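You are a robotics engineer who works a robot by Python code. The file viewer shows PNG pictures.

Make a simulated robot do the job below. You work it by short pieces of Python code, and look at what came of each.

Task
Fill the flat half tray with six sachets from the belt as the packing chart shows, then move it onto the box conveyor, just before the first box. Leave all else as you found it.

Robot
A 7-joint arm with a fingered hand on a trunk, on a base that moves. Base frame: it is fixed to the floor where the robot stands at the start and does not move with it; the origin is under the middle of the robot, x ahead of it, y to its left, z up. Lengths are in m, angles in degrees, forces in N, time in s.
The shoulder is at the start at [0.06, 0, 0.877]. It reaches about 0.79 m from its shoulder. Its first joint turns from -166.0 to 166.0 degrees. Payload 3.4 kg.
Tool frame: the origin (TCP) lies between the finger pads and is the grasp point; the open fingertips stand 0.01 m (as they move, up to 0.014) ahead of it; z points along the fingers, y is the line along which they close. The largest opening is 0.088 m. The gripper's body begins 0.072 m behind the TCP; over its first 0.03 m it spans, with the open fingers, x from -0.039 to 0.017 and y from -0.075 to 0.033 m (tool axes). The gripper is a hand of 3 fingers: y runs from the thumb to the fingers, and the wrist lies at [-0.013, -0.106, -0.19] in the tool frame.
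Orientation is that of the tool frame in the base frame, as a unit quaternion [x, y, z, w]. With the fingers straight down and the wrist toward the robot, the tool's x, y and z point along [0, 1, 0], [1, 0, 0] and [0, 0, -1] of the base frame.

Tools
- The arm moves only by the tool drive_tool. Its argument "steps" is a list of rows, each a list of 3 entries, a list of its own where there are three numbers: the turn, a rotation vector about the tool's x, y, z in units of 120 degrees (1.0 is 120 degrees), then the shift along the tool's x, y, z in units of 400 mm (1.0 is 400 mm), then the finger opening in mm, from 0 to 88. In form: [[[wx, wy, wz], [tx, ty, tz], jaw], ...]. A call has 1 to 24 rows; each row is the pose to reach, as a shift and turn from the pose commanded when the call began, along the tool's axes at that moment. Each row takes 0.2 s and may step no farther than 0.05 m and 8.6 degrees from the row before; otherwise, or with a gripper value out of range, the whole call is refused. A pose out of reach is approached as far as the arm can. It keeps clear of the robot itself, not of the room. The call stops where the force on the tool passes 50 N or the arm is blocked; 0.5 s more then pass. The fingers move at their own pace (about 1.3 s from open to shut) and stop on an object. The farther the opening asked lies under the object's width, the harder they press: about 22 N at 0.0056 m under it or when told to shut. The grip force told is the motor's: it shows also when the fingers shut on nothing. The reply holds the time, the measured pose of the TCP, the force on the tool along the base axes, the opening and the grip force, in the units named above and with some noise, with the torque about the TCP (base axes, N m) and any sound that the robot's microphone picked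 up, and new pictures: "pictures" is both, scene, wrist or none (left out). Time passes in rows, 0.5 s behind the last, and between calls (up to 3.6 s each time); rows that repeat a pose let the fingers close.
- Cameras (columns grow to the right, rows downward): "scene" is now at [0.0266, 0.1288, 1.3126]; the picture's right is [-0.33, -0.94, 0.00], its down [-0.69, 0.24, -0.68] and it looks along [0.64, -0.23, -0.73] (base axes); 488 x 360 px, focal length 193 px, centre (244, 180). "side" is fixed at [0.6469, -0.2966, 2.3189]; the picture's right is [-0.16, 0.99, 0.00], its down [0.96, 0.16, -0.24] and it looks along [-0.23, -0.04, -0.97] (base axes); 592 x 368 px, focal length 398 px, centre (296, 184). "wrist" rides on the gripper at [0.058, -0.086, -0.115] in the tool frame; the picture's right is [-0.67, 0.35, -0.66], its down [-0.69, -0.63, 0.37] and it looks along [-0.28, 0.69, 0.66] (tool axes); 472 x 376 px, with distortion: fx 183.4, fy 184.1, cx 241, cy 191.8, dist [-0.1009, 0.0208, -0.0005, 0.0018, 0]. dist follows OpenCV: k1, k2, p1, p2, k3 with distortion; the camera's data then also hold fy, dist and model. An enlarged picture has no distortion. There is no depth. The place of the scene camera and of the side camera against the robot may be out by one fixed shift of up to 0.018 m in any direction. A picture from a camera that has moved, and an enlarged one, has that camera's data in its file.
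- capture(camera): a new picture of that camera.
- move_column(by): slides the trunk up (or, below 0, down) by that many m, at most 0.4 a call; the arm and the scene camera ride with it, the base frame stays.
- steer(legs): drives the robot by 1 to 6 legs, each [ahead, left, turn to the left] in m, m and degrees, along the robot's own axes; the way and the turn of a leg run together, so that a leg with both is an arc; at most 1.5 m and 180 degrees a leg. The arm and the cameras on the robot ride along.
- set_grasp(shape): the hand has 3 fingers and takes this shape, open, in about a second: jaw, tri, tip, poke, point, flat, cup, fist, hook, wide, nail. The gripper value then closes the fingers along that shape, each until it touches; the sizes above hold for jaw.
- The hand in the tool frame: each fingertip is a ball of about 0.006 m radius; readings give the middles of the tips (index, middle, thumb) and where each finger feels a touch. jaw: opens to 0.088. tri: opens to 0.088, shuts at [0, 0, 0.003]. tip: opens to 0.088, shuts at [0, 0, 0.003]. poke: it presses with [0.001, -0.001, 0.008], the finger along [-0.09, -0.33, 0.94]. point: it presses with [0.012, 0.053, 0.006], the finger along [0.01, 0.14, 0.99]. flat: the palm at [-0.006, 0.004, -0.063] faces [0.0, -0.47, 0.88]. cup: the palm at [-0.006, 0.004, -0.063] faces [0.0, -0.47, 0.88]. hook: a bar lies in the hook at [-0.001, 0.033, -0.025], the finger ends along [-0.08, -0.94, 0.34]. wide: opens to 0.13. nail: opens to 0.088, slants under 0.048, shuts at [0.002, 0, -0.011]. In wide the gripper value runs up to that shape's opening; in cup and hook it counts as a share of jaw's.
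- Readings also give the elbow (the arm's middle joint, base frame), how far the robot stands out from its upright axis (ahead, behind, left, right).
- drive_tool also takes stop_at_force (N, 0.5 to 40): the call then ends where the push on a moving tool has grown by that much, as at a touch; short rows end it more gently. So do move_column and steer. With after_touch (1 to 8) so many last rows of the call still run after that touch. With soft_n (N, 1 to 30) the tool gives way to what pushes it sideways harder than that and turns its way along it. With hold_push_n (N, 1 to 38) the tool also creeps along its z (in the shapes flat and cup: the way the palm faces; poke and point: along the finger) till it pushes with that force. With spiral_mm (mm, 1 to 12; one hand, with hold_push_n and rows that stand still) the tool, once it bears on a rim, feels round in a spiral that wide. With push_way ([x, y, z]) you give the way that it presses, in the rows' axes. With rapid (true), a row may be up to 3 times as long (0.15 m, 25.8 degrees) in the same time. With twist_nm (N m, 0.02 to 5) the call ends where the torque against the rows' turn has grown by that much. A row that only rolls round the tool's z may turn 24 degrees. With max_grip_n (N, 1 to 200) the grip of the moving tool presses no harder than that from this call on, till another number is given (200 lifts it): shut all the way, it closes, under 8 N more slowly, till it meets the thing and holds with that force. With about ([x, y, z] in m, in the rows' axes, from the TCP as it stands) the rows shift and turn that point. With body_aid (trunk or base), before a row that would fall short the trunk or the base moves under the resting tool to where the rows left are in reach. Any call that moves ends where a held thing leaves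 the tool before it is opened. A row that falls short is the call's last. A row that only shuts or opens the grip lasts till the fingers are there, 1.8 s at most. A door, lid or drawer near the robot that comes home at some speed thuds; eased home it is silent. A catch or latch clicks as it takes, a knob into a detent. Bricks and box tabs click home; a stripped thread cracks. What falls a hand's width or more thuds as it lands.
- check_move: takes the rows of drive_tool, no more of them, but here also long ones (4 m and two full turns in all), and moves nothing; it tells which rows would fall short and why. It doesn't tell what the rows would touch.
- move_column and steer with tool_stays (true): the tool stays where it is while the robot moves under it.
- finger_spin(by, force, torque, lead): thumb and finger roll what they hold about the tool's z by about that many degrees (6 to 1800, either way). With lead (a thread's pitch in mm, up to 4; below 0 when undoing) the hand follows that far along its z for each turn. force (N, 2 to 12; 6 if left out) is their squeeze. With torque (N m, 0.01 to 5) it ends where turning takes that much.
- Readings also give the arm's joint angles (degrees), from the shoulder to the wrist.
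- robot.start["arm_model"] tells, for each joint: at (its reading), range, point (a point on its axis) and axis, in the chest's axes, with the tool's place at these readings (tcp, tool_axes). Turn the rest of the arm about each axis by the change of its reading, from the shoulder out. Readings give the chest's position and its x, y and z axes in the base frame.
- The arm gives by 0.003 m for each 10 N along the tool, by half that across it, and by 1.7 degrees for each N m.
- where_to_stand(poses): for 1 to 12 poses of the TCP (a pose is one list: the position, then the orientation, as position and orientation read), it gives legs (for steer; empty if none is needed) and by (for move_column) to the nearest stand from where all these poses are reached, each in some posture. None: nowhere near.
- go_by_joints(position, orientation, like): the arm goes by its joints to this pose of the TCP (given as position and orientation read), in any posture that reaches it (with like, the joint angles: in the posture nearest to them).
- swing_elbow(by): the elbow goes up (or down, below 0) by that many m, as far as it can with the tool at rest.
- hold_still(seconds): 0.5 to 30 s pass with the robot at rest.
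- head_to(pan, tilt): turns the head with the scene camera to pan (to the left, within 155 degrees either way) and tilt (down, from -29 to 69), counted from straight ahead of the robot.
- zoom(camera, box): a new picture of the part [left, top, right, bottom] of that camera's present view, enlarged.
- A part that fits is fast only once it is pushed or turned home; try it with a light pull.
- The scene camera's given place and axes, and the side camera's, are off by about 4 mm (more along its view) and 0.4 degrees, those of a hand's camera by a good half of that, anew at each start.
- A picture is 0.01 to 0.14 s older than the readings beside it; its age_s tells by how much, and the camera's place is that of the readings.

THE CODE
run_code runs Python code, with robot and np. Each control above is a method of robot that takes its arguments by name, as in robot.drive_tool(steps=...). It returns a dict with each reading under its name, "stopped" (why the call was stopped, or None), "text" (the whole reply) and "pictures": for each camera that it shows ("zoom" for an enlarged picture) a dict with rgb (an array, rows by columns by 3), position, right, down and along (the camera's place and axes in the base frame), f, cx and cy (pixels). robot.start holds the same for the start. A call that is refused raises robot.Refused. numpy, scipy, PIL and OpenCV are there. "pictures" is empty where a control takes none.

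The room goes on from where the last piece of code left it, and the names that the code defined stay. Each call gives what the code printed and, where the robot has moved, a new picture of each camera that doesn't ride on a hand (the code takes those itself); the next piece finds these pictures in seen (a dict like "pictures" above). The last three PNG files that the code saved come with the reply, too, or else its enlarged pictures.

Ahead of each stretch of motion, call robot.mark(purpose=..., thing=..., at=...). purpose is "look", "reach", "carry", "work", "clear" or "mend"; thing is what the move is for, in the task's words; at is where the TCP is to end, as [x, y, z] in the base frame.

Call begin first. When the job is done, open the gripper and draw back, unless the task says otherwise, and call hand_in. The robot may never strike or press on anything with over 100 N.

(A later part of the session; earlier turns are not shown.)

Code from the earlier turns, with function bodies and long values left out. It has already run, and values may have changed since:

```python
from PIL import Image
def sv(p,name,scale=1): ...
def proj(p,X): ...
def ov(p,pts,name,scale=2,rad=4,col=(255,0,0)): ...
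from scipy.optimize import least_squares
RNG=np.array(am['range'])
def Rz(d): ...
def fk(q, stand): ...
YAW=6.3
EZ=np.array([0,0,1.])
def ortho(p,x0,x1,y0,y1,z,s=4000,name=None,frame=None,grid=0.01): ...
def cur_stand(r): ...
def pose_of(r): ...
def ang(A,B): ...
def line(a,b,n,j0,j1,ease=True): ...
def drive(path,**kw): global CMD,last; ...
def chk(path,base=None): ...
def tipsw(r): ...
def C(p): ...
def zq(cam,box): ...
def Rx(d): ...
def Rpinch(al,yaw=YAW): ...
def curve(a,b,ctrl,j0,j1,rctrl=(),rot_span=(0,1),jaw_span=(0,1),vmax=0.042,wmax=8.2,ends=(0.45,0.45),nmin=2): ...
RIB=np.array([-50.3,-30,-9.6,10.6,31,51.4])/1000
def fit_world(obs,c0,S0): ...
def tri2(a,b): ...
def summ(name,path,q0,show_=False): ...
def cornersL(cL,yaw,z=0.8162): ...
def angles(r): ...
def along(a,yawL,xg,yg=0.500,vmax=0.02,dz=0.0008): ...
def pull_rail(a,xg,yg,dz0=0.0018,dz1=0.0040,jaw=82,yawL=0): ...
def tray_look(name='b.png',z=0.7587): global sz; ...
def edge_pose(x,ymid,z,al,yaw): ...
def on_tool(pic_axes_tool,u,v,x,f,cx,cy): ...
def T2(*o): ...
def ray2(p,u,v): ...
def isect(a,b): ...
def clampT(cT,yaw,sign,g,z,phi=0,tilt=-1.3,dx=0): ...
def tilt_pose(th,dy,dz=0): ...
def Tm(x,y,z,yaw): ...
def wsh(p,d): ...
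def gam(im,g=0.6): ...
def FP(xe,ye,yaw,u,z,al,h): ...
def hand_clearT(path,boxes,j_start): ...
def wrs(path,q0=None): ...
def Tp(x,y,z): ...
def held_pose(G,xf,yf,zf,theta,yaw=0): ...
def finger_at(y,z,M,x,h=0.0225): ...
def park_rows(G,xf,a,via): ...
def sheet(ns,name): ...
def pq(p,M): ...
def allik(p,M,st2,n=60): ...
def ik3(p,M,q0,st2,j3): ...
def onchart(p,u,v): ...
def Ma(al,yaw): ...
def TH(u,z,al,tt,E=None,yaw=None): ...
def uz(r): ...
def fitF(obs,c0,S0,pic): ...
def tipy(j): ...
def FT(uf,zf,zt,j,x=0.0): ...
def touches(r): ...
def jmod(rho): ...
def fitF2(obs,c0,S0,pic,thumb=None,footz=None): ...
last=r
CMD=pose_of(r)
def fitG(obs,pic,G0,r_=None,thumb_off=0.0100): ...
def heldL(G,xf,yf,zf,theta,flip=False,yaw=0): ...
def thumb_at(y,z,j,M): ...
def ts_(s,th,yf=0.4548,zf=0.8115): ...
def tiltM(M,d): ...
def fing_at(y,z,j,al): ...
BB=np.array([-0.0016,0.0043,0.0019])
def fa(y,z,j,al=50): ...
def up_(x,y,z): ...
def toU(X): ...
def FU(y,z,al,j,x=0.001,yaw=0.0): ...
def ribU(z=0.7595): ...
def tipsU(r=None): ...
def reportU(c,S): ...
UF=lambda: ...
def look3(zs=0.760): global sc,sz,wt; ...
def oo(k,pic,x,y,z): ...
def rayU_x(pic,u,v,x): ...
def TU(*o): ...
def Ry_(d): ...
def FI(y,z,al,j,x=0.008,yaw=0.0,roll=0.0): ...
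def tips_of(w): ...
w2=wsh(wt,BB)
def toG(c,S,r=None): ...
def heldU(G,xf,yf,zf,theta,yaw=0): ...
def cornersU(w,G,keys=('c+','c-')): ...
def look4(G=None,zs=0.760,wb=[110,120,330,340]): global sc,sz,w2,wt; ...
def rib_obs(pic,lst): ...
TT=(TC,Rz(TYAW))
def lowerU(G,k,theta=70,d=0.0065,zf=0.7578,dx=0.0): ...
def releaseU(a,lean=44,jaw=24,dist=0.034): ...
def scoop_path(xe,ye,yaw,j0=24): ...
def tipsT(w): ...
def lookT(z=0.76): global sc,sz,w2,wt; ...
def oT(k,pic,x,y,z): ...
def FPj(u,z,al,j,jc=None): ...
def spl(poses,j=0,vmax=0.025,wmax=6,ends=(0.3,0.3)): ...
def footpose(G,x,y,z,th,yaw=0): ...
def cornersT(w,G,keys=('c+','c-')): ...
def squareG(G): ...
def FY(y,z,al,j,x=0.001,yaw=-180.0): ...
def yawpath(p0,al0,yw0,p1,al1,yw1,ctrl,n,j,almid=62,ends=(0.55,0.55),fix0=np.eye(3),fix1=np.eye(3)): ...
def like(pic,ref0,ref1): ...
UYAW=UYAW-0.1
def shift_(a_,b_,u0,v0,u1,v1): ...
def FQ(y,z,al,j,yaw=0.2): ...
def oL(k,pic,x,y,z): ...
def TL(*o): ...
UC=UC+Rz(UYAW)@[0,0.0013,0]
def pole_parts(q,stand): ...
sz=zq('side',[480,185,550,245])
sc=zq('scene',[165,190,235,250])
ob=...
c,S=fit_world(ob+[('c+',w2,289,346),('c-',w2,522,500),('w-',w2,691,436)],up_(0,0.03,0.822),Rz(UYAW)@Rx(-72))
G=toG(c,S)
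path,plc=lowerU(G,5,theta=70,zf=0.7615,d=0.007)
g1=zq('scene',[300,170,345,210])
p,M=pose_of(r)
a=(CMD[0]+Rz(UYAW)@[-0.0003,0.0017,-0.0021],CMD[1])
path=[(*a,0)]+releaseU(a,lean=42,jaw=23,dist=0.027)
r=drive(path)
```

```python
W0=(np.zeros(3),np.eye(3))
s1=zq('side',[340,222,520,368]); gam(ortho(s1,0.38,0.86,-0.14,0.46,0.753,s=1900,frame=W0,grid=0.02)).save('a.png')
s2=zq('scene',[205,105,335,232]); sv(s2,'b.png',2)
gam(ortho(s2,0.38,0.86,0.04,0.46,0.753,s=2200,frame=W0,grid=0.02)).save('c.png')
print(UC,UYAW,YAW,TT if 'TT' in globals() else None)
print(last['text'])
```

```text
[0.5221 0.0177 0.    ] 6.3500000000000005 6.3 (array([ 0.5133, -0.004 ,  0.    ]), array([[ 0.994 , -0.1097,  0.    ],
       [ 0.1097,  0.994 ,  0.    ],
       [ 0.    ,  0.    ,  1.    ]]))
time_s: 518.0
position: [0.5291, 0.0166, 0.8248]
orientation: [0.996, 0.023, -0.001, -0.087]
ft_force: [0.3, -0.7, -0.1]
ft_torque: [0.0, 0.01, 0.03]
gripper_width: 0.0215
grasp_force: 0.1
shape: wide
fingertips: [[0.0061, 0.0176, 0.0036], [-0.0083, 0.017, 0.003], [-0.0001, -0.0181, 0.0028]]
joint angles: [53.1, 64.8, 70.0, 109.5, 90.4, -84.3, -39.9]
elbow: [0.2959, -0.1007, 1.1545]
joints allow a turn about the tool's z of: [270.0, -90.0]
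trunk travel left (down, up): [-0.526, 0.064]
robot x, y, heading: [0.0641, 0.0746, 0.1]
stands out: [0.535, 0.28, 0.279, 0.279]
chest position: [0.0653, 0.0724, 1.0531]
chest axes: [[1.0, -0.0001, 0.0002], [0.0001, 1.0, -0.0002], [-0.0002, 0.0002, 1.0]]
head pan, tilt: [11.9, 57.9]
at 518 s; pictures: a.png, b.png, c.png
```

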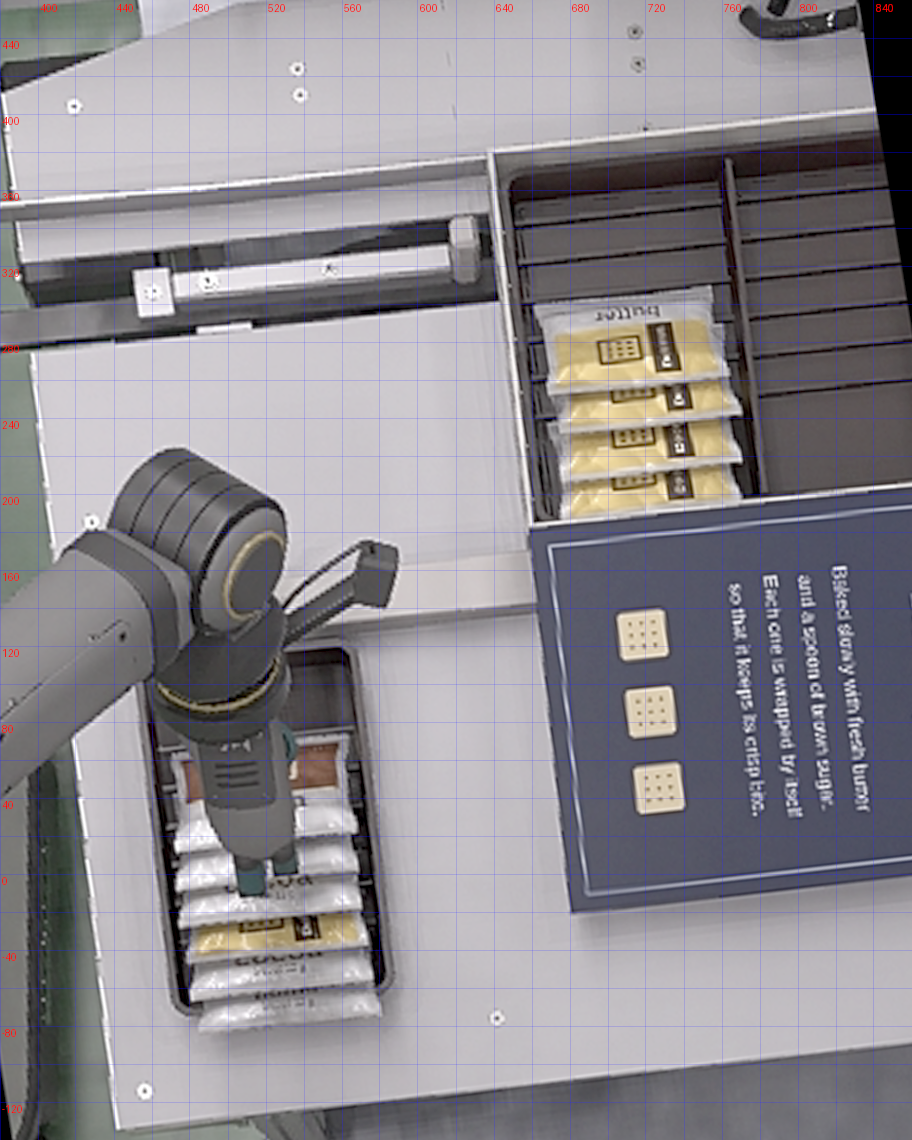

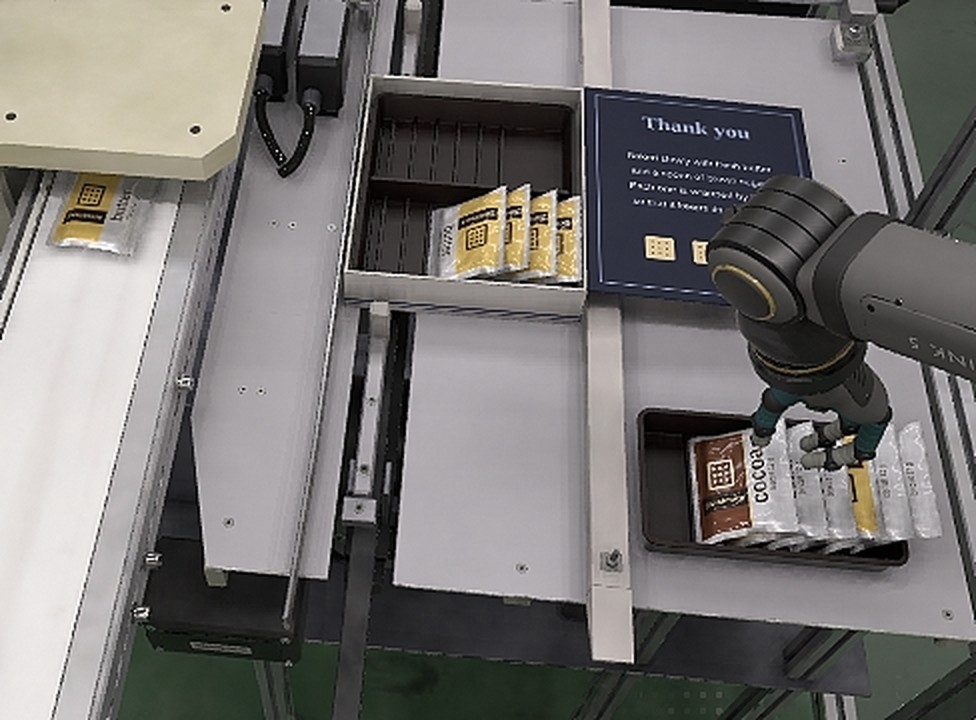

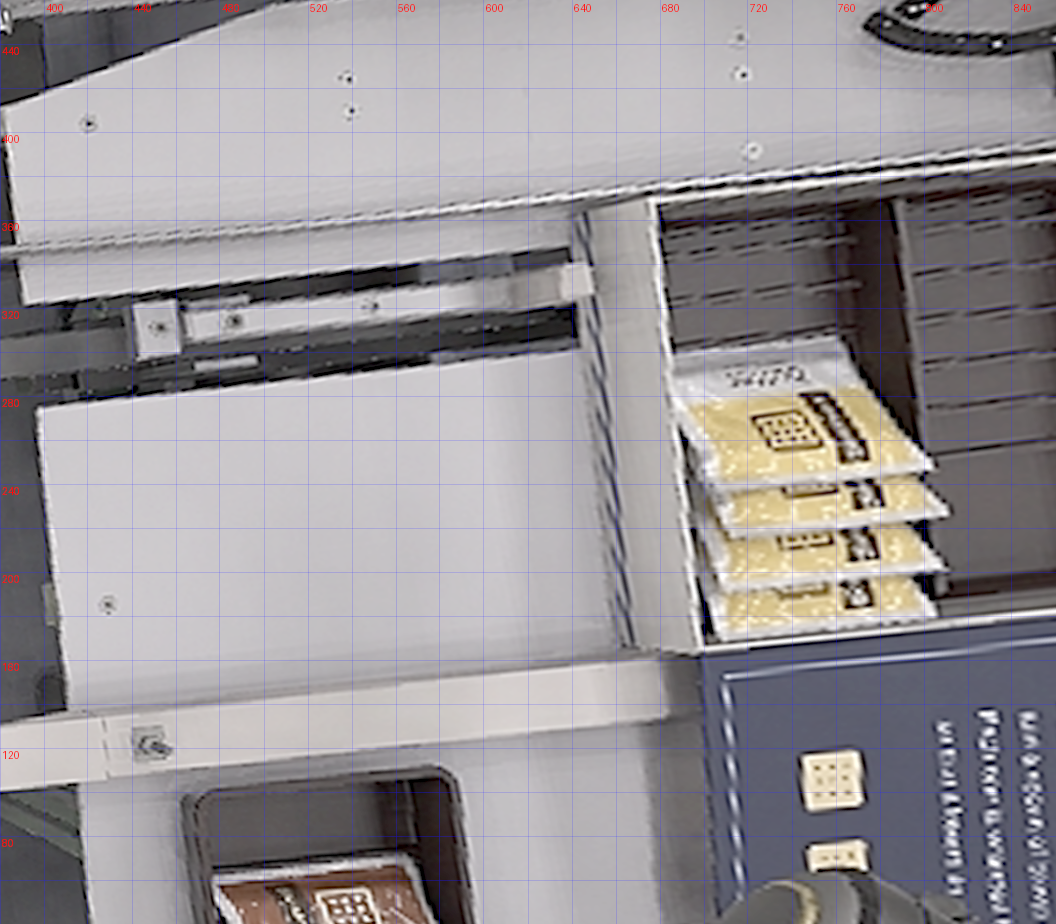

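```python
s3=zq('side',[440,235,500,315]); gam(ortho(s3,-0.10,0.20,0.26,0.40,0.752,s=3400,frame=TT,grid=0.01)).save('a.png')
s4=zq('scene',[235,152,275,218]); gam(ortho(s4,-0.10,0.20,0.26,0.40,0.752,s=3400,frame=TT,grid=0.01)).save('b.png')
s5=zq('scene',[238,150,272,190]); sv(s5,'c.png',2)
print(C(s3)['position'],C(s4)['position'])
```

```text
[ 0.6442 -0.3022  2.3213] [0.0766 0.2403 1.4846]
at 518 s; pictures: a.png, b.png, c.png
```

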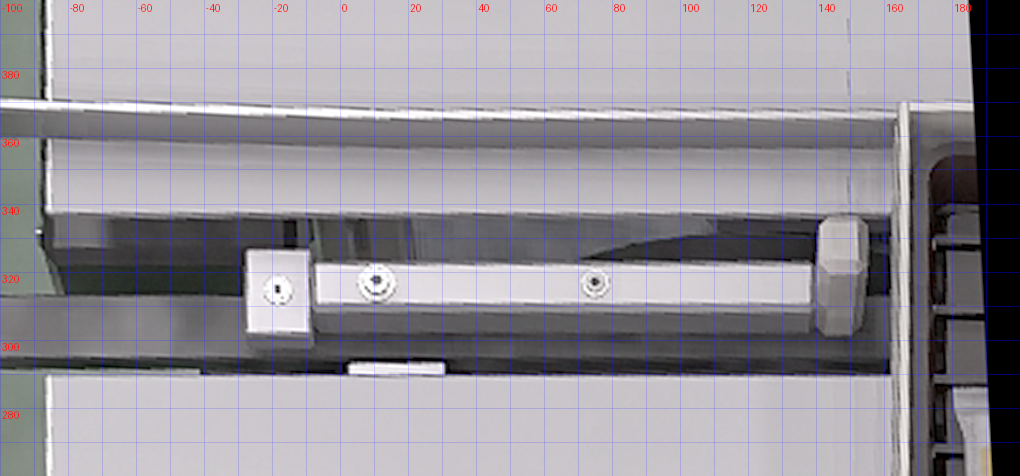

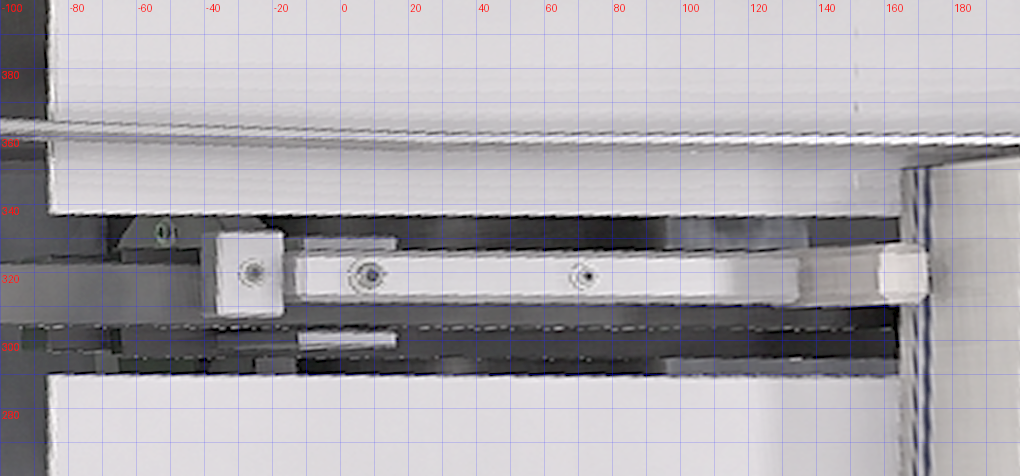

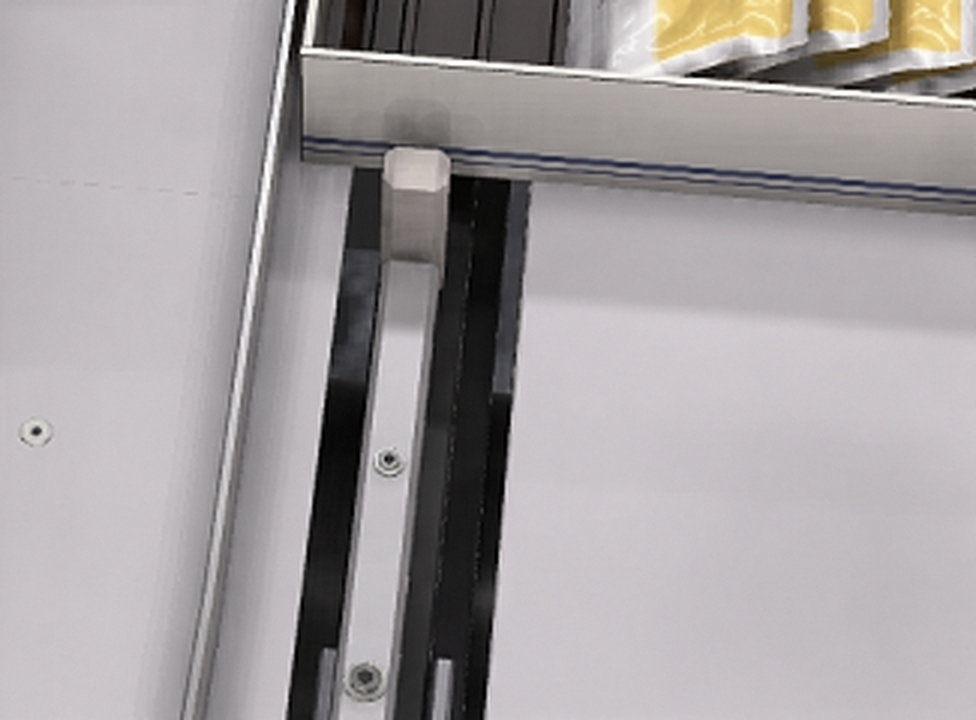

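```python
def Rtray(sign,yaw=UYAW):
    y=Rz(yaw)@np.array([sign,0,0.]); z=np.array([0,0,-1.]); return np.array([np.cross(y,z),y,z]).T
st_=cur_stand(last)
for sign in (1,-1):
    gp=(up_(0,-0.0245,0.764)-BB,Rtray(sign)); hv=(gp[0]+EZ*0.06,gp[1])
    p1=curve(CMD,hv,[CMD[0]+EZ*0.03],23,130,wmax=8.2)
    dst=(TT[0]+TT[1]@np.array([0.06,0.2535-0.0245,0.764])-BB,Rtray(sign,YAW))
    p2=line(hv,gp,4,130,130); p3=curve(gp,dst,[gp[0]+EZ*0.06,dst[0]+EZ*0.06],110,110)
    print('sign',sign); qs=summ('all',p1+p2+p3,np.array(last['joint angles']))
    for i in list(range(0,len(qs),3))+[len(qs)-1]:
        P=fk(qs[i],st_)[2]; print(i,qs[i].round(0),'elb',P[3].round(2),'wr',P[5].round(2))
```

```text
sign 1
all 27 end [ 39.  81.  67. 117.  47. -59. -89.] lim 17 err 0.0000 pole 0.251 self 0.046 dq 9
0 [ 54.  64.  71. 111.  90. -84. -42.] elb [ 0.29 -0.1   1.16] wr [0.51 0.09 1.03]
3 [ 61.  61.  73. 119.  82. -75. -57.] elb [ 0.27 -0.11  1.17] wr [0.48 0.08 1.04]
6 [ 69.  59.  75. 126.  73. -63. -74.] elb [ 0.24 -0.13  1.18] wr [0.45 0.05 1.04]
9 [ 78.  59.  74. 130.  66. -48. -94.] elb [ 0.21 -0.14  1.18] wr [0.43 0.02 1.03]
12 [  83.   59.   70.  128.   67.  -30. -119.] elb [ 0.19 -0.15  1.18] wr [ 0.42 -0.03  1.02]
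15 [  81.   65.   65.  126.   59.  -29. -120.] elb [ 0.19 -0.16  1.15] wr [ 0.42 -0.04  0.98]
18 [  80.   68.   64.  125.   54.  -30. -117.] elb [ 0.2  -0.17  1.14] wr [ 0.42 -0.03  0.97]
21 [  68.   69.   71.  129.   55.  -45. -105.] elb [ 0.25 -0.15  1.14] wr [0.43 0.06 1.  ]
24 [ 46.  76.  71. 122.  51. -57. -93.] elb [ 0.33 -0.09  1.11] wr [0.44 0.17 0.98]
26 [ 39.  81.  67. 117.  47. -59. -89.] elb [ 0.35 -0.06  1.08] wr [0.45 0.2  0.95]
sign -1
all 26 end [  -2.   93.   65.   34.  127. -107.   27.] lim 8 err 0.0000 pole 0.251 self 0.046 dq 9
0 [ 52.  65.  70. 108.  93. -87. -38.] elb [ 0.3  -0.1   1.15] wr [0.52 0.09 1.03]
3 [ 47.  66.  69.  98. 101. -95. -24.] elb [ 0.32 -0.08  1.15] wr [0.55 0.09 1.04]
6 [  43.   69.   67.   87.  110. -102.  -10.] elb [ 0.33 -0.07  1.13] wr [0.59 0.08 1.04]
9 [  40.   73.   65.   77.  118. -106.    5.] elb [ 0.34 -0.07  1.12] wr [0.62 0.05 1.03]
12 [  40.   76.   63.   69.  123. -107.   16.] elb [ 0.34 -0.07  1.1 ] wr [0.63 0.01 1.01]
15 [  38.   82.   60.   67.  120. -103.   15.] elb [ 0.35 -0.07  1.07] wr [0.63 0.01 0.96]
18 [  36.   80.   62.   68.  123. -104.   18.] elb [ 0.35 -0.06  1.08] wr [0.63 0.04 0.98]
21 [  22.   82.   65.   61.  127. -106.   28.] elb [0.38 0.   1.08] wr [0.64 0.15 1.  ]
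24 [   1.   90.   65.   39.  127. -107.   29.] elb [0.39 0.1  1.04] wr [0.65 0.24 0.97]
25 [  -2.   93.   65.   34.  127. -107.   27.] elb [0.38 0.11 1.03] wr [0.65 0.25 0.95]
at 518 s; pictures: none, as the robot has not moved
```

```python
sh=zq('scene',[310,165,345,193]); 
p,M=pose_of(last); p=p+BB
def plane_view(pic,xt,name):
    fr=(p+M[:,0]*xt,np.array([-M[:,1],-M[:,2],M[:,0]]).T)
    return ortho(pic,-0.06,0.06,-0.02,0.09,0.0,s=8000,frame=fr,grid=0.005,name=name)
plane_view(sh,-0.017,'a.png'); plane_view(sh,-0.007,'b.png')
se=zq('scene',[292,172,322,206]); gam(Image.fromarray(se['rgb']).resize((se['rgb'].shape[1]*2,se['rgb'].shape[0]*2),Image.LANCZOS)).save('c.png')
print(last['fingertips'],RNG)
```

```text
[[0.0061, 0.0176, 0.0036], [-0.0083, 0.017, 0.003], [-0.0001, -0.0181, 0.0028]] [[-164.  164.]
 [ -84.  118.]
 [-147.  147.]
 [   2.  147.]
 [-164.  164.]
 [-115.  115.]
 [-172.  172.]]
at 518 s; pictures: a.png, b.png, c.png
```

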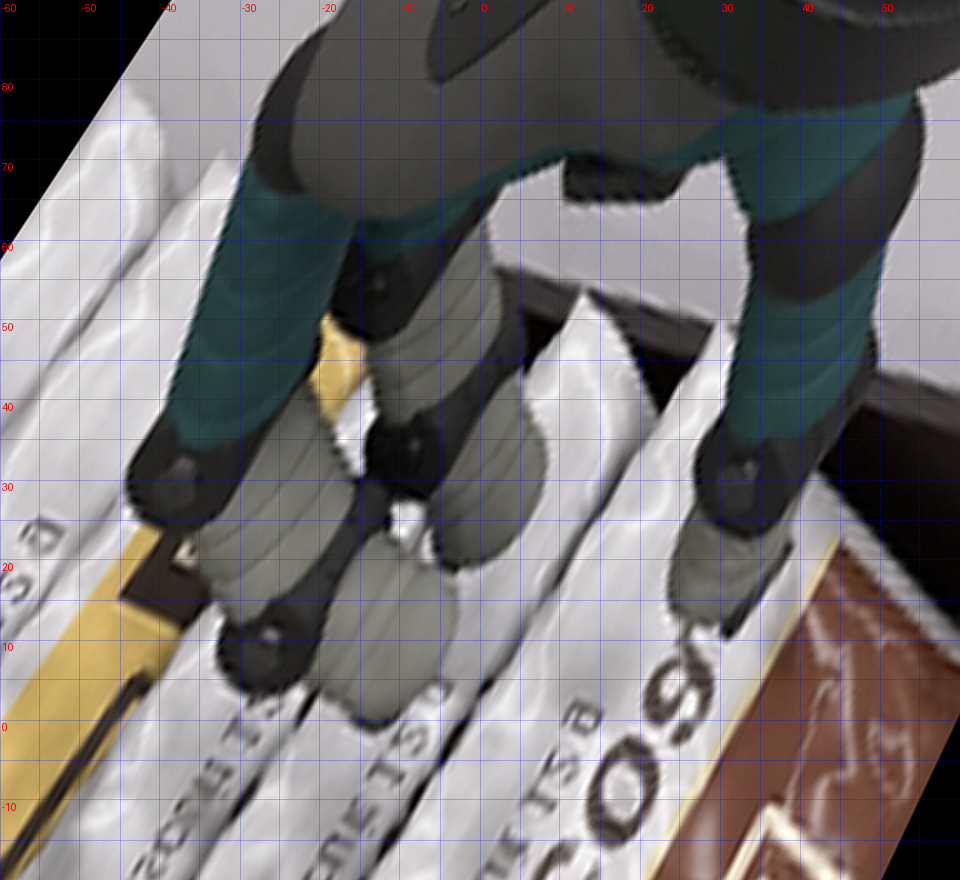

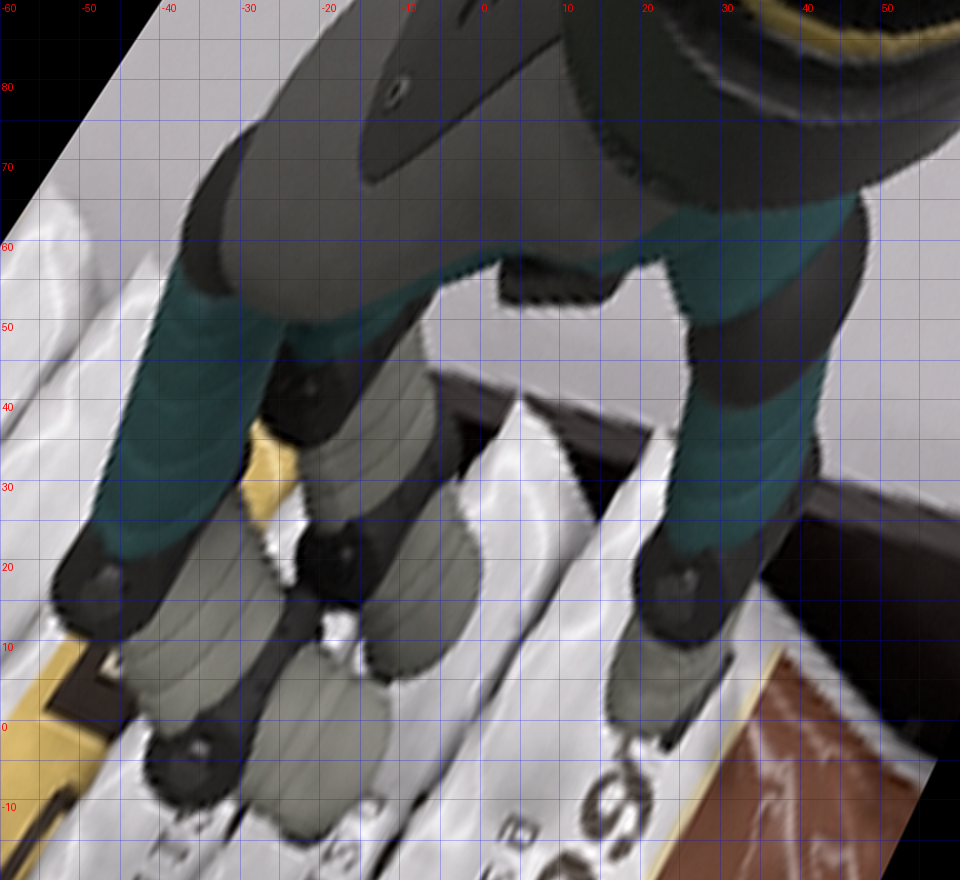

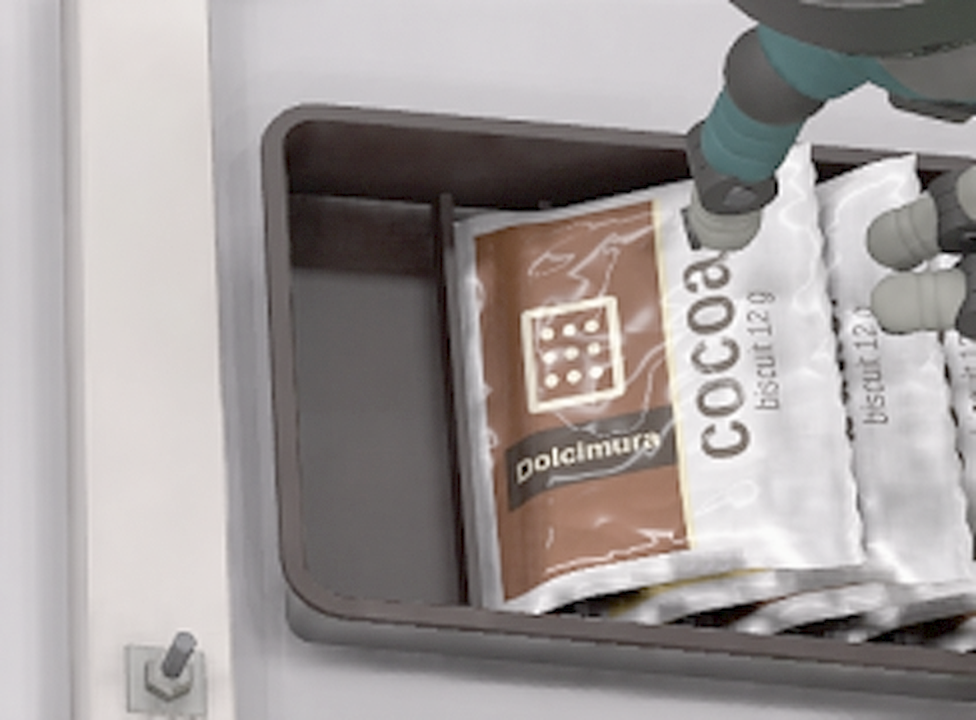

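```python
st_=cur_stand(last); q0=np.array(last['joint angles'])
def tp_(x,y,z): return TT[0]+TT[1]@np.array([x,y,z])
for name,yaw in (('A',0),('B',180)):
    print(name)
    def Rw(tilt): return Rz(UYAW)@Rx(-tilt)@Rz(yaw)@np.diag([1.,-1,-1])
    g0=(up_(0,0.088,0.769)-BB,Rw(0)); hv=(g0[0]+EZ*0.04,g0[1])
    if yaw==0: p1=curve(CMD,hv,[CMD[0]+EZ*0.02],23,23)
    else: p1=yawpath(CMD[0],80,0,hv[0],90,180,[CMD[0]+EZ*0.05,hv[0]+EZ*0.05],24,23)
    g1=(g0[0]+EZ*0.01,Rw(28)); d1=(tp_(0.06,0.33,0.779)-BB,Rw(28)); d0=(d1[0]-EZ*0.01,Rw(0))
    segs=[p1,line(hv,g0,3,20,20),line(g0,g1,5,0,0),curve(g1,d1,[g1[0]+EZ*0.05,d1[0]+EZ*0.05],0,0),line(d1,d0,5,0,0)]
    q=q0
    for s_ in segs:
        qs=summ(' seg',s_,q); q=qs[-1]; P=fk(q,st_)[2]; print('     elb',P[3].round(2),'wr',P[5].round(2))
```

```text
A
 seg 4 end [ 33.  67.  65. 108.  89. -94. -26.] lim 21 err 0.0000 pole 0.251 self 0.091 dq 8
     elb [ 0.35 -0.04  1.14] wr [0.49 0.2  1.  ]
 seg 3 end [ 30.  72.  60. 106.  85. -91. -24.] lim 22 err 0.0000 pole 0.251 self 0.051 dq 2
     elb [ 0.36 -0.03  1.12] wr [0.49 0.2  0.96]
 seg 5 end [   9.   77.   49.   94.   83. -111.  -18.] lim 4 err 0.0000 pole 0.251 self 0.015 dq 5
     elb [0.39 0.06 1.09] wr [0.48 0.28 0.89]
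 seg 8 end [ -47.  102.   33.    6.   98. -115.  -51.] lim 0 err 0.0248 pole 0.164 self 0.024 dq 22
     elb [0.28 0.27 0.97] wr [0.49 0.49 0.91]
 seg 5 end [ -79.  118.   36.    2.  102. -115. -105.] lim 0 err 0.5783 pole 0.041 self -0.100 dq 33
     elb [0.15 0.29 0.91] wr [0.22 0.56 0.78]
B
 seg 24 end [  59.  118.  107.   95.   94.  -90. -172.] lim 0 err 0.2884 pole 0.251 self 0.088 dq 9
     elb [ 0.27 -0.11  0.94] wr [0.56 0.   1.01]
 seg 3 end [  61.  118.  101.   93.   93.  -85. -172.] lim 0 err 0.3058 pole 0.251 self 0.071 dq 2
     elb [ 0.27 -0.12  0.94] wr [ 0.56 -0.    0.98]
 seg 5 end [  52.   98.   86.  101.   88.  -81. -172.] lim 0 err 0.2940 pole 0.251 self 0.066 dq 6
     elb [ 0.31 -0.11  1.02] wr [0.54 0.11 1.  ]
 seg 8 end [   8.   97.   88.   71.   89.  -78. -172.] lim 0 err 0.2179 pole 0.251 self 0.076 dq 8
     elb [0.39 0.07 1.02] wr [0.56 0.33 1.  ]
 seg 5 end [  24.  114.   99.   79.   92.  -68. -172.] lim 0 err 0.2292 pole 0.251 self 0.056 dq 5
     elb [0.36 0.   0.95] wr [0.57 0.23 0.96]
at 518 s; pictures: none, as the robot has not moved
```

```python
def Rw(tilt,yaw): return Rz(UYAW)@Rx(-tilt)@Rz(yaw)@np.diag([1.,-1,-1])
yaw=-180
g0=(up_(0,0.088,0.769)-BB,Rw(0,yaw)); hv=(g0[0]+EZ*0.04,g0[1])
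p1=yawpath(CMD[0],80,0,hv[0],90,-180,[CMD[0]+EZ*0.05,hv[0]+EZ*0.05],24,23,almid=55)
g1=(g0[0]+EZ*0.01,Rw(28,yaw)); d1=(tp_(0.06,0.33,0.779)-BB,Rw(28,yaw)); d0=(d1[0]-EZ*0.01,Rw(0,yaw))
segs=[p1,line(hv,g0,3,20,20),line(g0,g1,5,0,0),curve(g1,d1,[g1[0]+EZ*0.05,d1[0]+EZ*0.05],0,0),line(d1,d0,5,0,0)]
q=q0
for s_ in segs:
    qs=summ(' seg',s_,q); q=qs[-1]; P=fk(q,st_)[2]; print('     elb',P[3].round(2),'wr',P[5].round(2))
print('A with other stands')
for dx,dy,dz in ((0,0.1,0),(0,0.15,0),(0,0.2,0),(0,0,0.06),(0,0.1,0.06),(0,0,-0.05),(-0.05,0.1,0),(0.05,0.1,0)):
    s2=(st_[0]+dx,st_[1]+dy,st_[2],st_[3]+dz)
    for j3 in (20,45,70,90):
        q,e=ik3(tp_(0.06,0.33,0.779)-BB,Rw(28,0),[9,77,j3,94,83,-111,-18],s2,j3); print((dx,dy,dz),j3,q.round(0),round(e,4))
```

```text
seg 24 end [ 61.  75.  70. 100. 142. -56.  98.] lim 22 err 0.0000 pole 0.251 self 0.091 dq 8
     elb [ 0.28 -0.14  1.11] wr [ 0.54 -0.    1.  ]
 seg 3 end [ 59.  80.  65.  97. 139. -53.  96.] lim 23 err 0.0000 pole 0.251 self 0.051 dq 2
     elb [ 0.29 -0.13  1.09] wr [ 0.54 -0.    0.96]
 seg 5 end [ 41.  60.  56. 104. 127. -48. 122.] lim 27 err 0.0000 pole 0.251 self 0.057 dq 7
     elb [ 0.32 -0.06  1.17] wr [0.53 0.1  0.99]
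 seg 8 end [  2.  71.  54.  74. 127. -57. 140.] lim 32 err 0.0000 pole 0.251 self 0.075 dq 8
     elb [0.38 0.09 1.12] wr [0.55 0.32 0.99]
 seg 5 end [ 23.  83.  66.  84. 135. -42. 120.] lim 29 err 0.0000 pole 0.251 self 0.051 dq 5
     elb [ 0.38 -0.    1.07] wr [0.56 0.22 0.96]
A with other stands
(0, 0.1, 0) 20 [ -30.   77.   20.   59.  114. -102.  -31.] 0.0
(0, 0.1, 0) 45 [ -18.   85.   45.   59.   91. -114.  -28.] 0.0
(0, 0.1, 0) 70 [  -9.   98.   70.   59.   63. -127.  -32.] 0.0
(0, 0.1, 0) 90 [  -7.  111.   90.   59.   35. -135.  -41.] 0.0
(0, 0.15, 0) 20 [-23.  71.  20.  73. 112. -97. -27.] 0.0
(0, 0.15, 0) 45 [  -8.   80.   45.   73.   90. -111.  -24.] 0.0
(0, 0.15, 0) 70 [   3.   97.   70.   73.   60. -128.  -29.] 0.0
(0, 0.15, 0) 90 [   6.  114.   90.   73.   27. -138.  -44.] 0.0
(0, 0.2, 0) 20 [-17.  66.  20.  83. 108. -92. -25.] 0.0
(0, 0.2, 0) 45 [   1.   77.   45.   83.   87. -109.  -22.] 0.0
(0, 0.2, 0) 70 [  14.   98.   70.   83.   56. -129.  -30.] 0.0
(0, 0.2, 0) 90 [  18.  119.   90.   83.   17. -139.  -50.] 0.0
(0, 0, 0.06) 20 [ -45.  101.   20.   19.  114. -109.  -41.] 0.035
(0, 0, 0.06) 45 [ -47.  109.   45.    4.   86. -112.  -47.] 0.0342
(0, 0, 0.06) 70 [ -47.  109.   70.    4.   61. -112.  -48.] 0.0336
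(0, 0, 0.06) 90 [ -43.  110.   90.   10.   42. -115.  -46.] 0.0332
(0, 0.1, 0.06) 20 [ -32.   89.   20.   47.  112. -101.  -31.] 0.0
(0, 0.1, 0.06) 45 [ -22.   96.   45.   47.   86. -111.  -30.] 0.0
(0, 0.1, 0.06) 70 [ -15.  106.   70.   47.   57. -121.  -33.] 0.0
(0, 0.1, 0.06) 90 [ -13.  116.   90.   47.   32. -127.  -40.] 0.0
(0, 0, -0.05) 20 [ -45.   91.   20.   19.  112. -118.  -49.] 0.0119
(0, 0, -0.05) 45 [ -45.   97.   45.    9.   85. -122.  -54.] 0.0121
(0, 0, -0.05) 70 [ -47.  100.   70.    4.   58. -122.  -57.] 0.0112
(0, 0, -0.05) 90 [ -45.  100.   90.    7.   38. -123.  -56.] 0.0111
(-0.05, 0.1, 0) 20 [ -32.   90.   20.   33.  109. -106.  -45.] 0.0
(-0.05, 0.1, 0) 45 [ -25.   94.   45.   33.   83. -112.  -45.] 0.0
(-0.05, 0.1, 0) 70 [ -20.  101.   70.   33.   56. -119.  -47.] 0.0
(-0.05, 0.1, 0) 90 [ -19.  107.   90.   33.   33. -122.  -52.] 0.0
(0.05, 0.1, 0) 20 [ -32.   70.   20.   75.  119. -100.  -21.] 0.0
(0.05, 0.1, 0) 45 [ -16.   80.   45.   75.   98. -114.  -16.] 0.0
(0.05, 0.1, 0) 70 [  -5.   97.   70.   75.   70. -132.  -19.] 0.0
(0.05, 0.1, 0) 90 [  -2.  115.   90.   75.   36. -144.  -32.] 0.0
at 518 s; pictures: none, as the robot has not moved
```

```python
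UC=UC+Rz(UYAW)@[-0.0006,0.0005,0]
B180=BB+np.array([0.003,-0.0016,0.0015])
def wallp(y,z,tilt,x=0.002,yaw=0):
    M=Rz(yaw)@Rw(tilt,-180)
    return (up_(x,y,z)-M@np.array([0,0,0.003])-B180,M)
hv=wallp(0.091,0.797,0,x=-0.001)
for n,alm in ((23,60),(23,65),(23,70)):
    p1=yawpath(CMD[0],80,0,hv[0],90,-180,[CMD[0]+[0,0.01,0.035],hv[0]+[0,0,0.05]],n,16,almid=alm,fix0=Rpinch(80,UYAW).T@CMD[1])
    qs=summ('swing',p1,np.array(last['joint angles'])); wrs(p1)
    print(max(ang(a_[1],b_[1]) for a_,b_ in zip([CMD]+p1[:-1],p1)))
    SB=[((-0.04,-0.09,0.75),(0.06,0.02,0.805)),((-0.05,-0.075,0.75),(0.07,0.116,0.781)),((-0.12,0.124,0.75),(0.3,0.151,0.777))]
    print(hand_clearT(p1,SB,22))
print(chk(p1))
```

```text
swing 23 end [ 61.  76.  68. 101. 141. -54.  98.] lim 23 err 0.0000 pole 0.251 self 0.081 dq 8
min wrist y 0.002, elbow y -0.136
8.778510235001635
[13 18 21 23 25 28 31 35 39 44 49 49 47 45 42 38 35 31 26 22 18 13  9]
swing 23 end [ 60.  75.  68. 101. 142. -54.  97.] lim 22 err 0.0000 pole 0.251 self 0.081 dq 8
min wrist y 0.002, elbow y -0.135
8.539101568755454
[14 18 21 24 26 29 32 35 40 44 49 50 48 45 42 39 35 31 27 23 19 13  9]
swing 23 end [ 60.  75.  67. 101. 143. -54.  97.] lim 21 err 0.0000 pole 0.251 self 0.081 dq 7
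min wrist y 0.002, elbow y -0.133
8.3381018842058
[14 18 21 24 26 29 32 36 40 45 50 50 48 46 43 40 36 32 27 23 19 13  9]
every row is in reach
fingertips at the last pose, as now bent (base frame): [[0.502, 0.123, 0.791], [0.517, 0.124, 0.792], [0.512, 0.088, 0.792]]
at 518 s; pictures: scene, side
```

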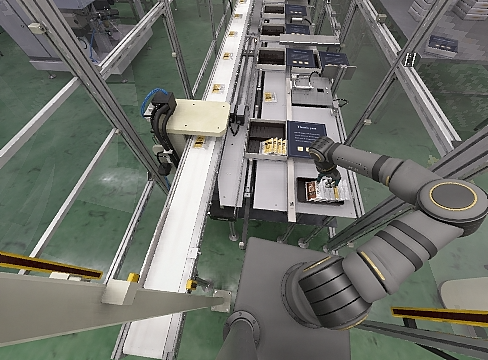

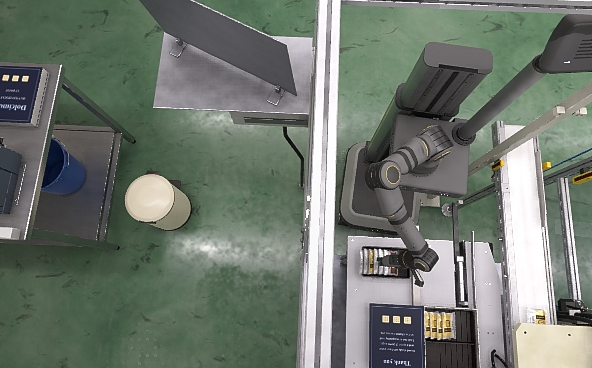

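```python
robot.mark(purpose='reach',thing='half tray: its free end wall',at=wallp(0.065,0.766,0,x=-0.001)[0].tolist())
r=drive(p1,max_grip_n=2)
p,M=pose_of(r); print('reading-CMD',((p-CMD[0])*1000).round(1),ang(M,CMD[1]),r['fingertips'])
sz=zq('side',[345,230,425,282]); sc=zq('scene',[283,163,363,223]); wt=zq('wrist',[110,120,330,340])
gam(ortho(sz,-0.08,0.08,-0.125,0.125,0.76,s=4000,frame=UF())).save('a.png')
tp=[x+BB for x in tipsw(r)]
RIM=[up_(x,y,0.78) for x in (-0.0585,0.0585) for y in (-0.08,0.08)]+[up_(x,0.093,0.78) for x in (-0.045,0,0.045)]
ov(C(sc),ribU()[1::2]+tp+RIM,'b.png'); ov(wsh(wt,BB),ribU()+tp+RIM,'c.png'); print(tipsU())
```

```text
{'time_s': 523.3, 'position': [0.5109, 0.1055, 0.7947], 'orientation': [-0.056, 0.998, -0.003, -0.002], 'ft_force': [-0.4, 0.3, -0.7], 'gripper_width': 0.0176, 'grasp_force': 0.0, 'joint angles': [59.7, 74.7, 66.7, 100.1, 143.3, -53.8, 96.4], 'stopped': None}
reading-CMD [ 1.9 -0.3 -1.9] 0.4197822631852388 [[0.0054, 0.0142, 0.004], [-0.0087, 0.014, 0.003], [0.0001, -0.0149, 0.0021]]
[array([ -7.3, 106.6, 792.5]), array([  6.8, 106.4, 793.5]), array([ -2. ,  77.5, 794.6])]
at 523 s; pictures: scene, side, a.png, b.png, c.png
```

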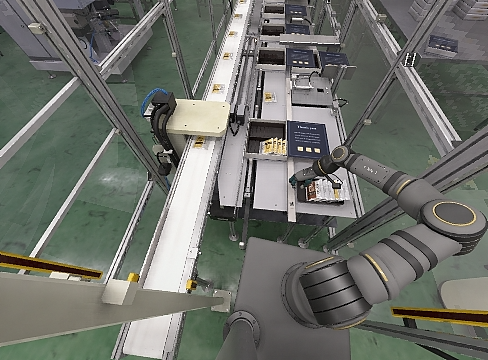

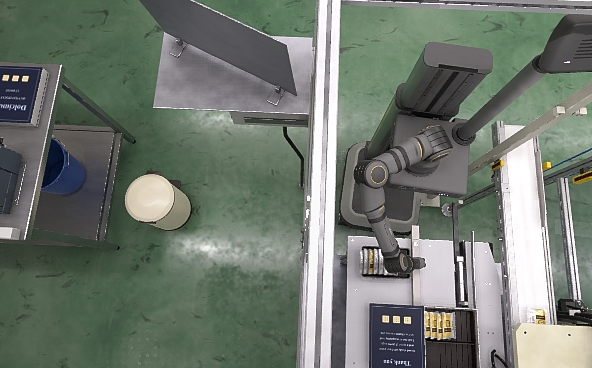

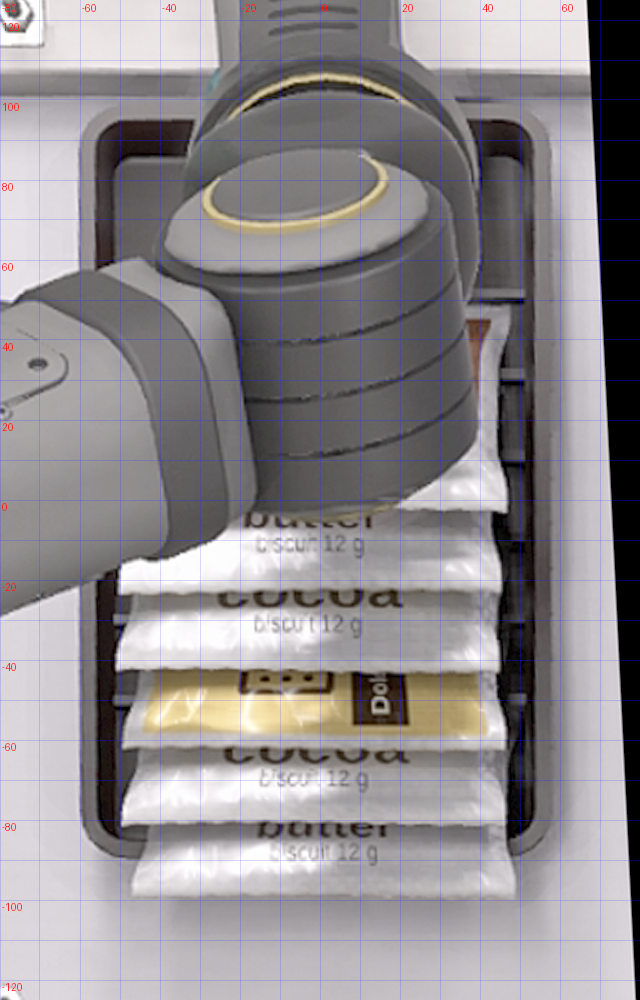

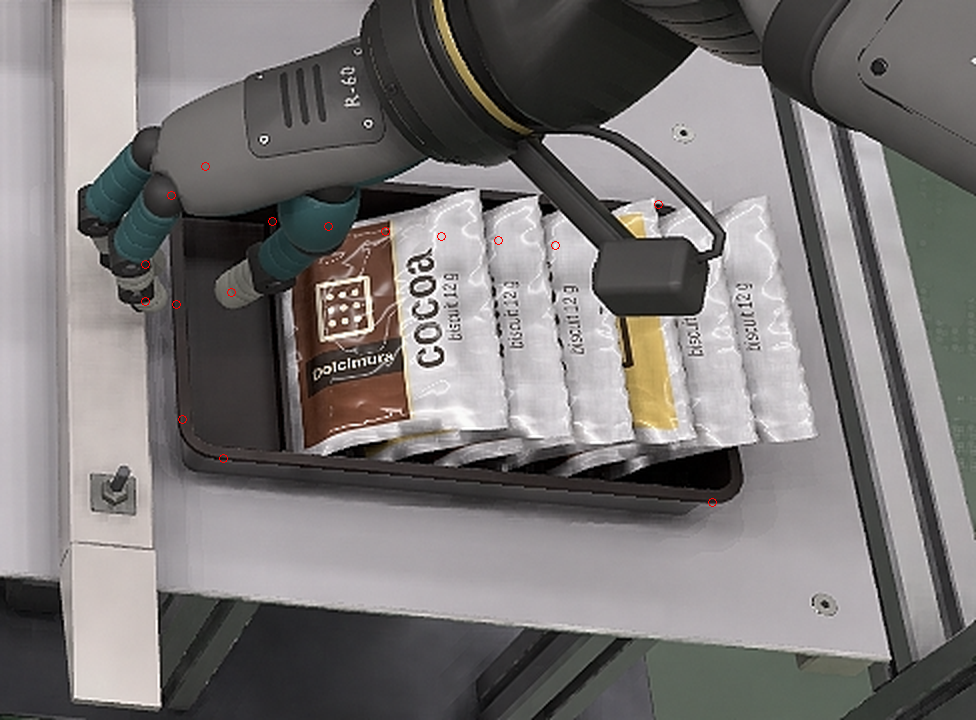

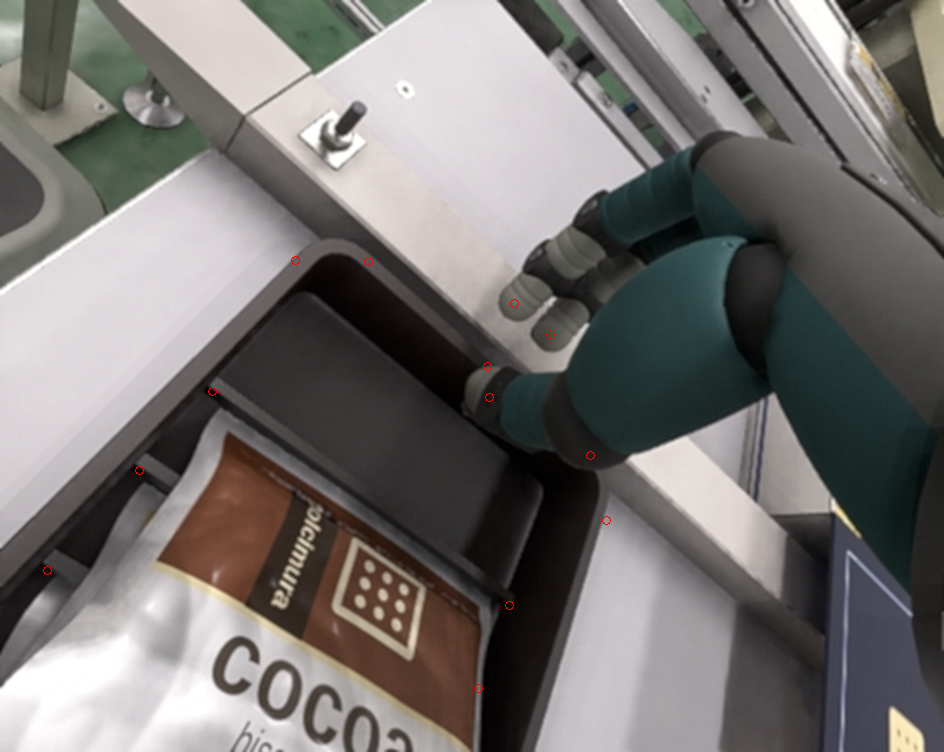

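```python
def edge_fit(pic,pts,lines,b0=np.zeros(3)):
    # pts: (X,u,v); lines: (X0,X1,u,v): pixel lies on the image of the 3D line
    def res(v):
        q=wsh(pic,v); out=[]
        for X,u,vv in pts: out+=list(proj(q,X)*2-[u,vv])
        for X0,X1,u,vv in lines:
            a_,b_=proj(q,X0)*2,proj(q,X1)*2; d=(b_-a_)/np.linalg.norm(b_-a_); out.append(np.cross(d,np.array([u,vv])-a_))
        return np.array(out)
    so=least_squares(res,b0,x_scale=0.001); print('res px',so.fun.round(1)); return so.x
pts=[(up_(-0.0515,RIB[5],0.760),214,380),(up_(-0.0515,RIB[4],0.760),141,455),(up_(-0.0515,RIB[3],0.760),49,551),(up_(0.0515,RIB[5],0.760),514,597)]
E1=(up_(-0.04,0.093,0.78),up_(0.04,0.093,0.78)); E2=(up_(-0.0585,0.0,0.78),up_(-0.0585,0.08,0.78)); E3=(up_(0.0585,0.0,0.78),up_(0.0585,0.08,0.78))
lines=[(*E1,400,279),(*E1,500,365),(*E2,200,353),(*E2,50,500),(*E3,581,600),(*E3,540,720)]
b=edge_fit(wt,pts,lines); print('true-reading',(b*1000).round(1),'true-CMD',((b+p-CMD[0])*1000).round(1),'B180',B180*1000)
print([(toU(t+b)*1000).round(1) for t in tipsw(r)])
wq=wsh(wt,b)
sf=zq('scene',[288,178,312,196]); ov(C(sf),[t+b for t in tipsw(r)]+RIM,'b.png')
ov(wq,ribU(0.76)+RIM+[t+b for t in tipsw(r)],'c.png')
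```

```text
res px [-0.1 -1.   0.9  0.4  2.   0.7 -1.  -0.7 -1.4 -2.9  2.4  1.2  1.4 -4.2]
true-reading [-0.5  2.   2.5] true-CMD [1.4 1.7 0.6] B180 [1.4 2.7 3.4]
[array([ -6.5, 104.2, 793.1]), array([  7.6, 104. , 794.1]), array([ -1.2,  75.1, 795.2])]
at 523 s; pictures: b.png, c.png
```

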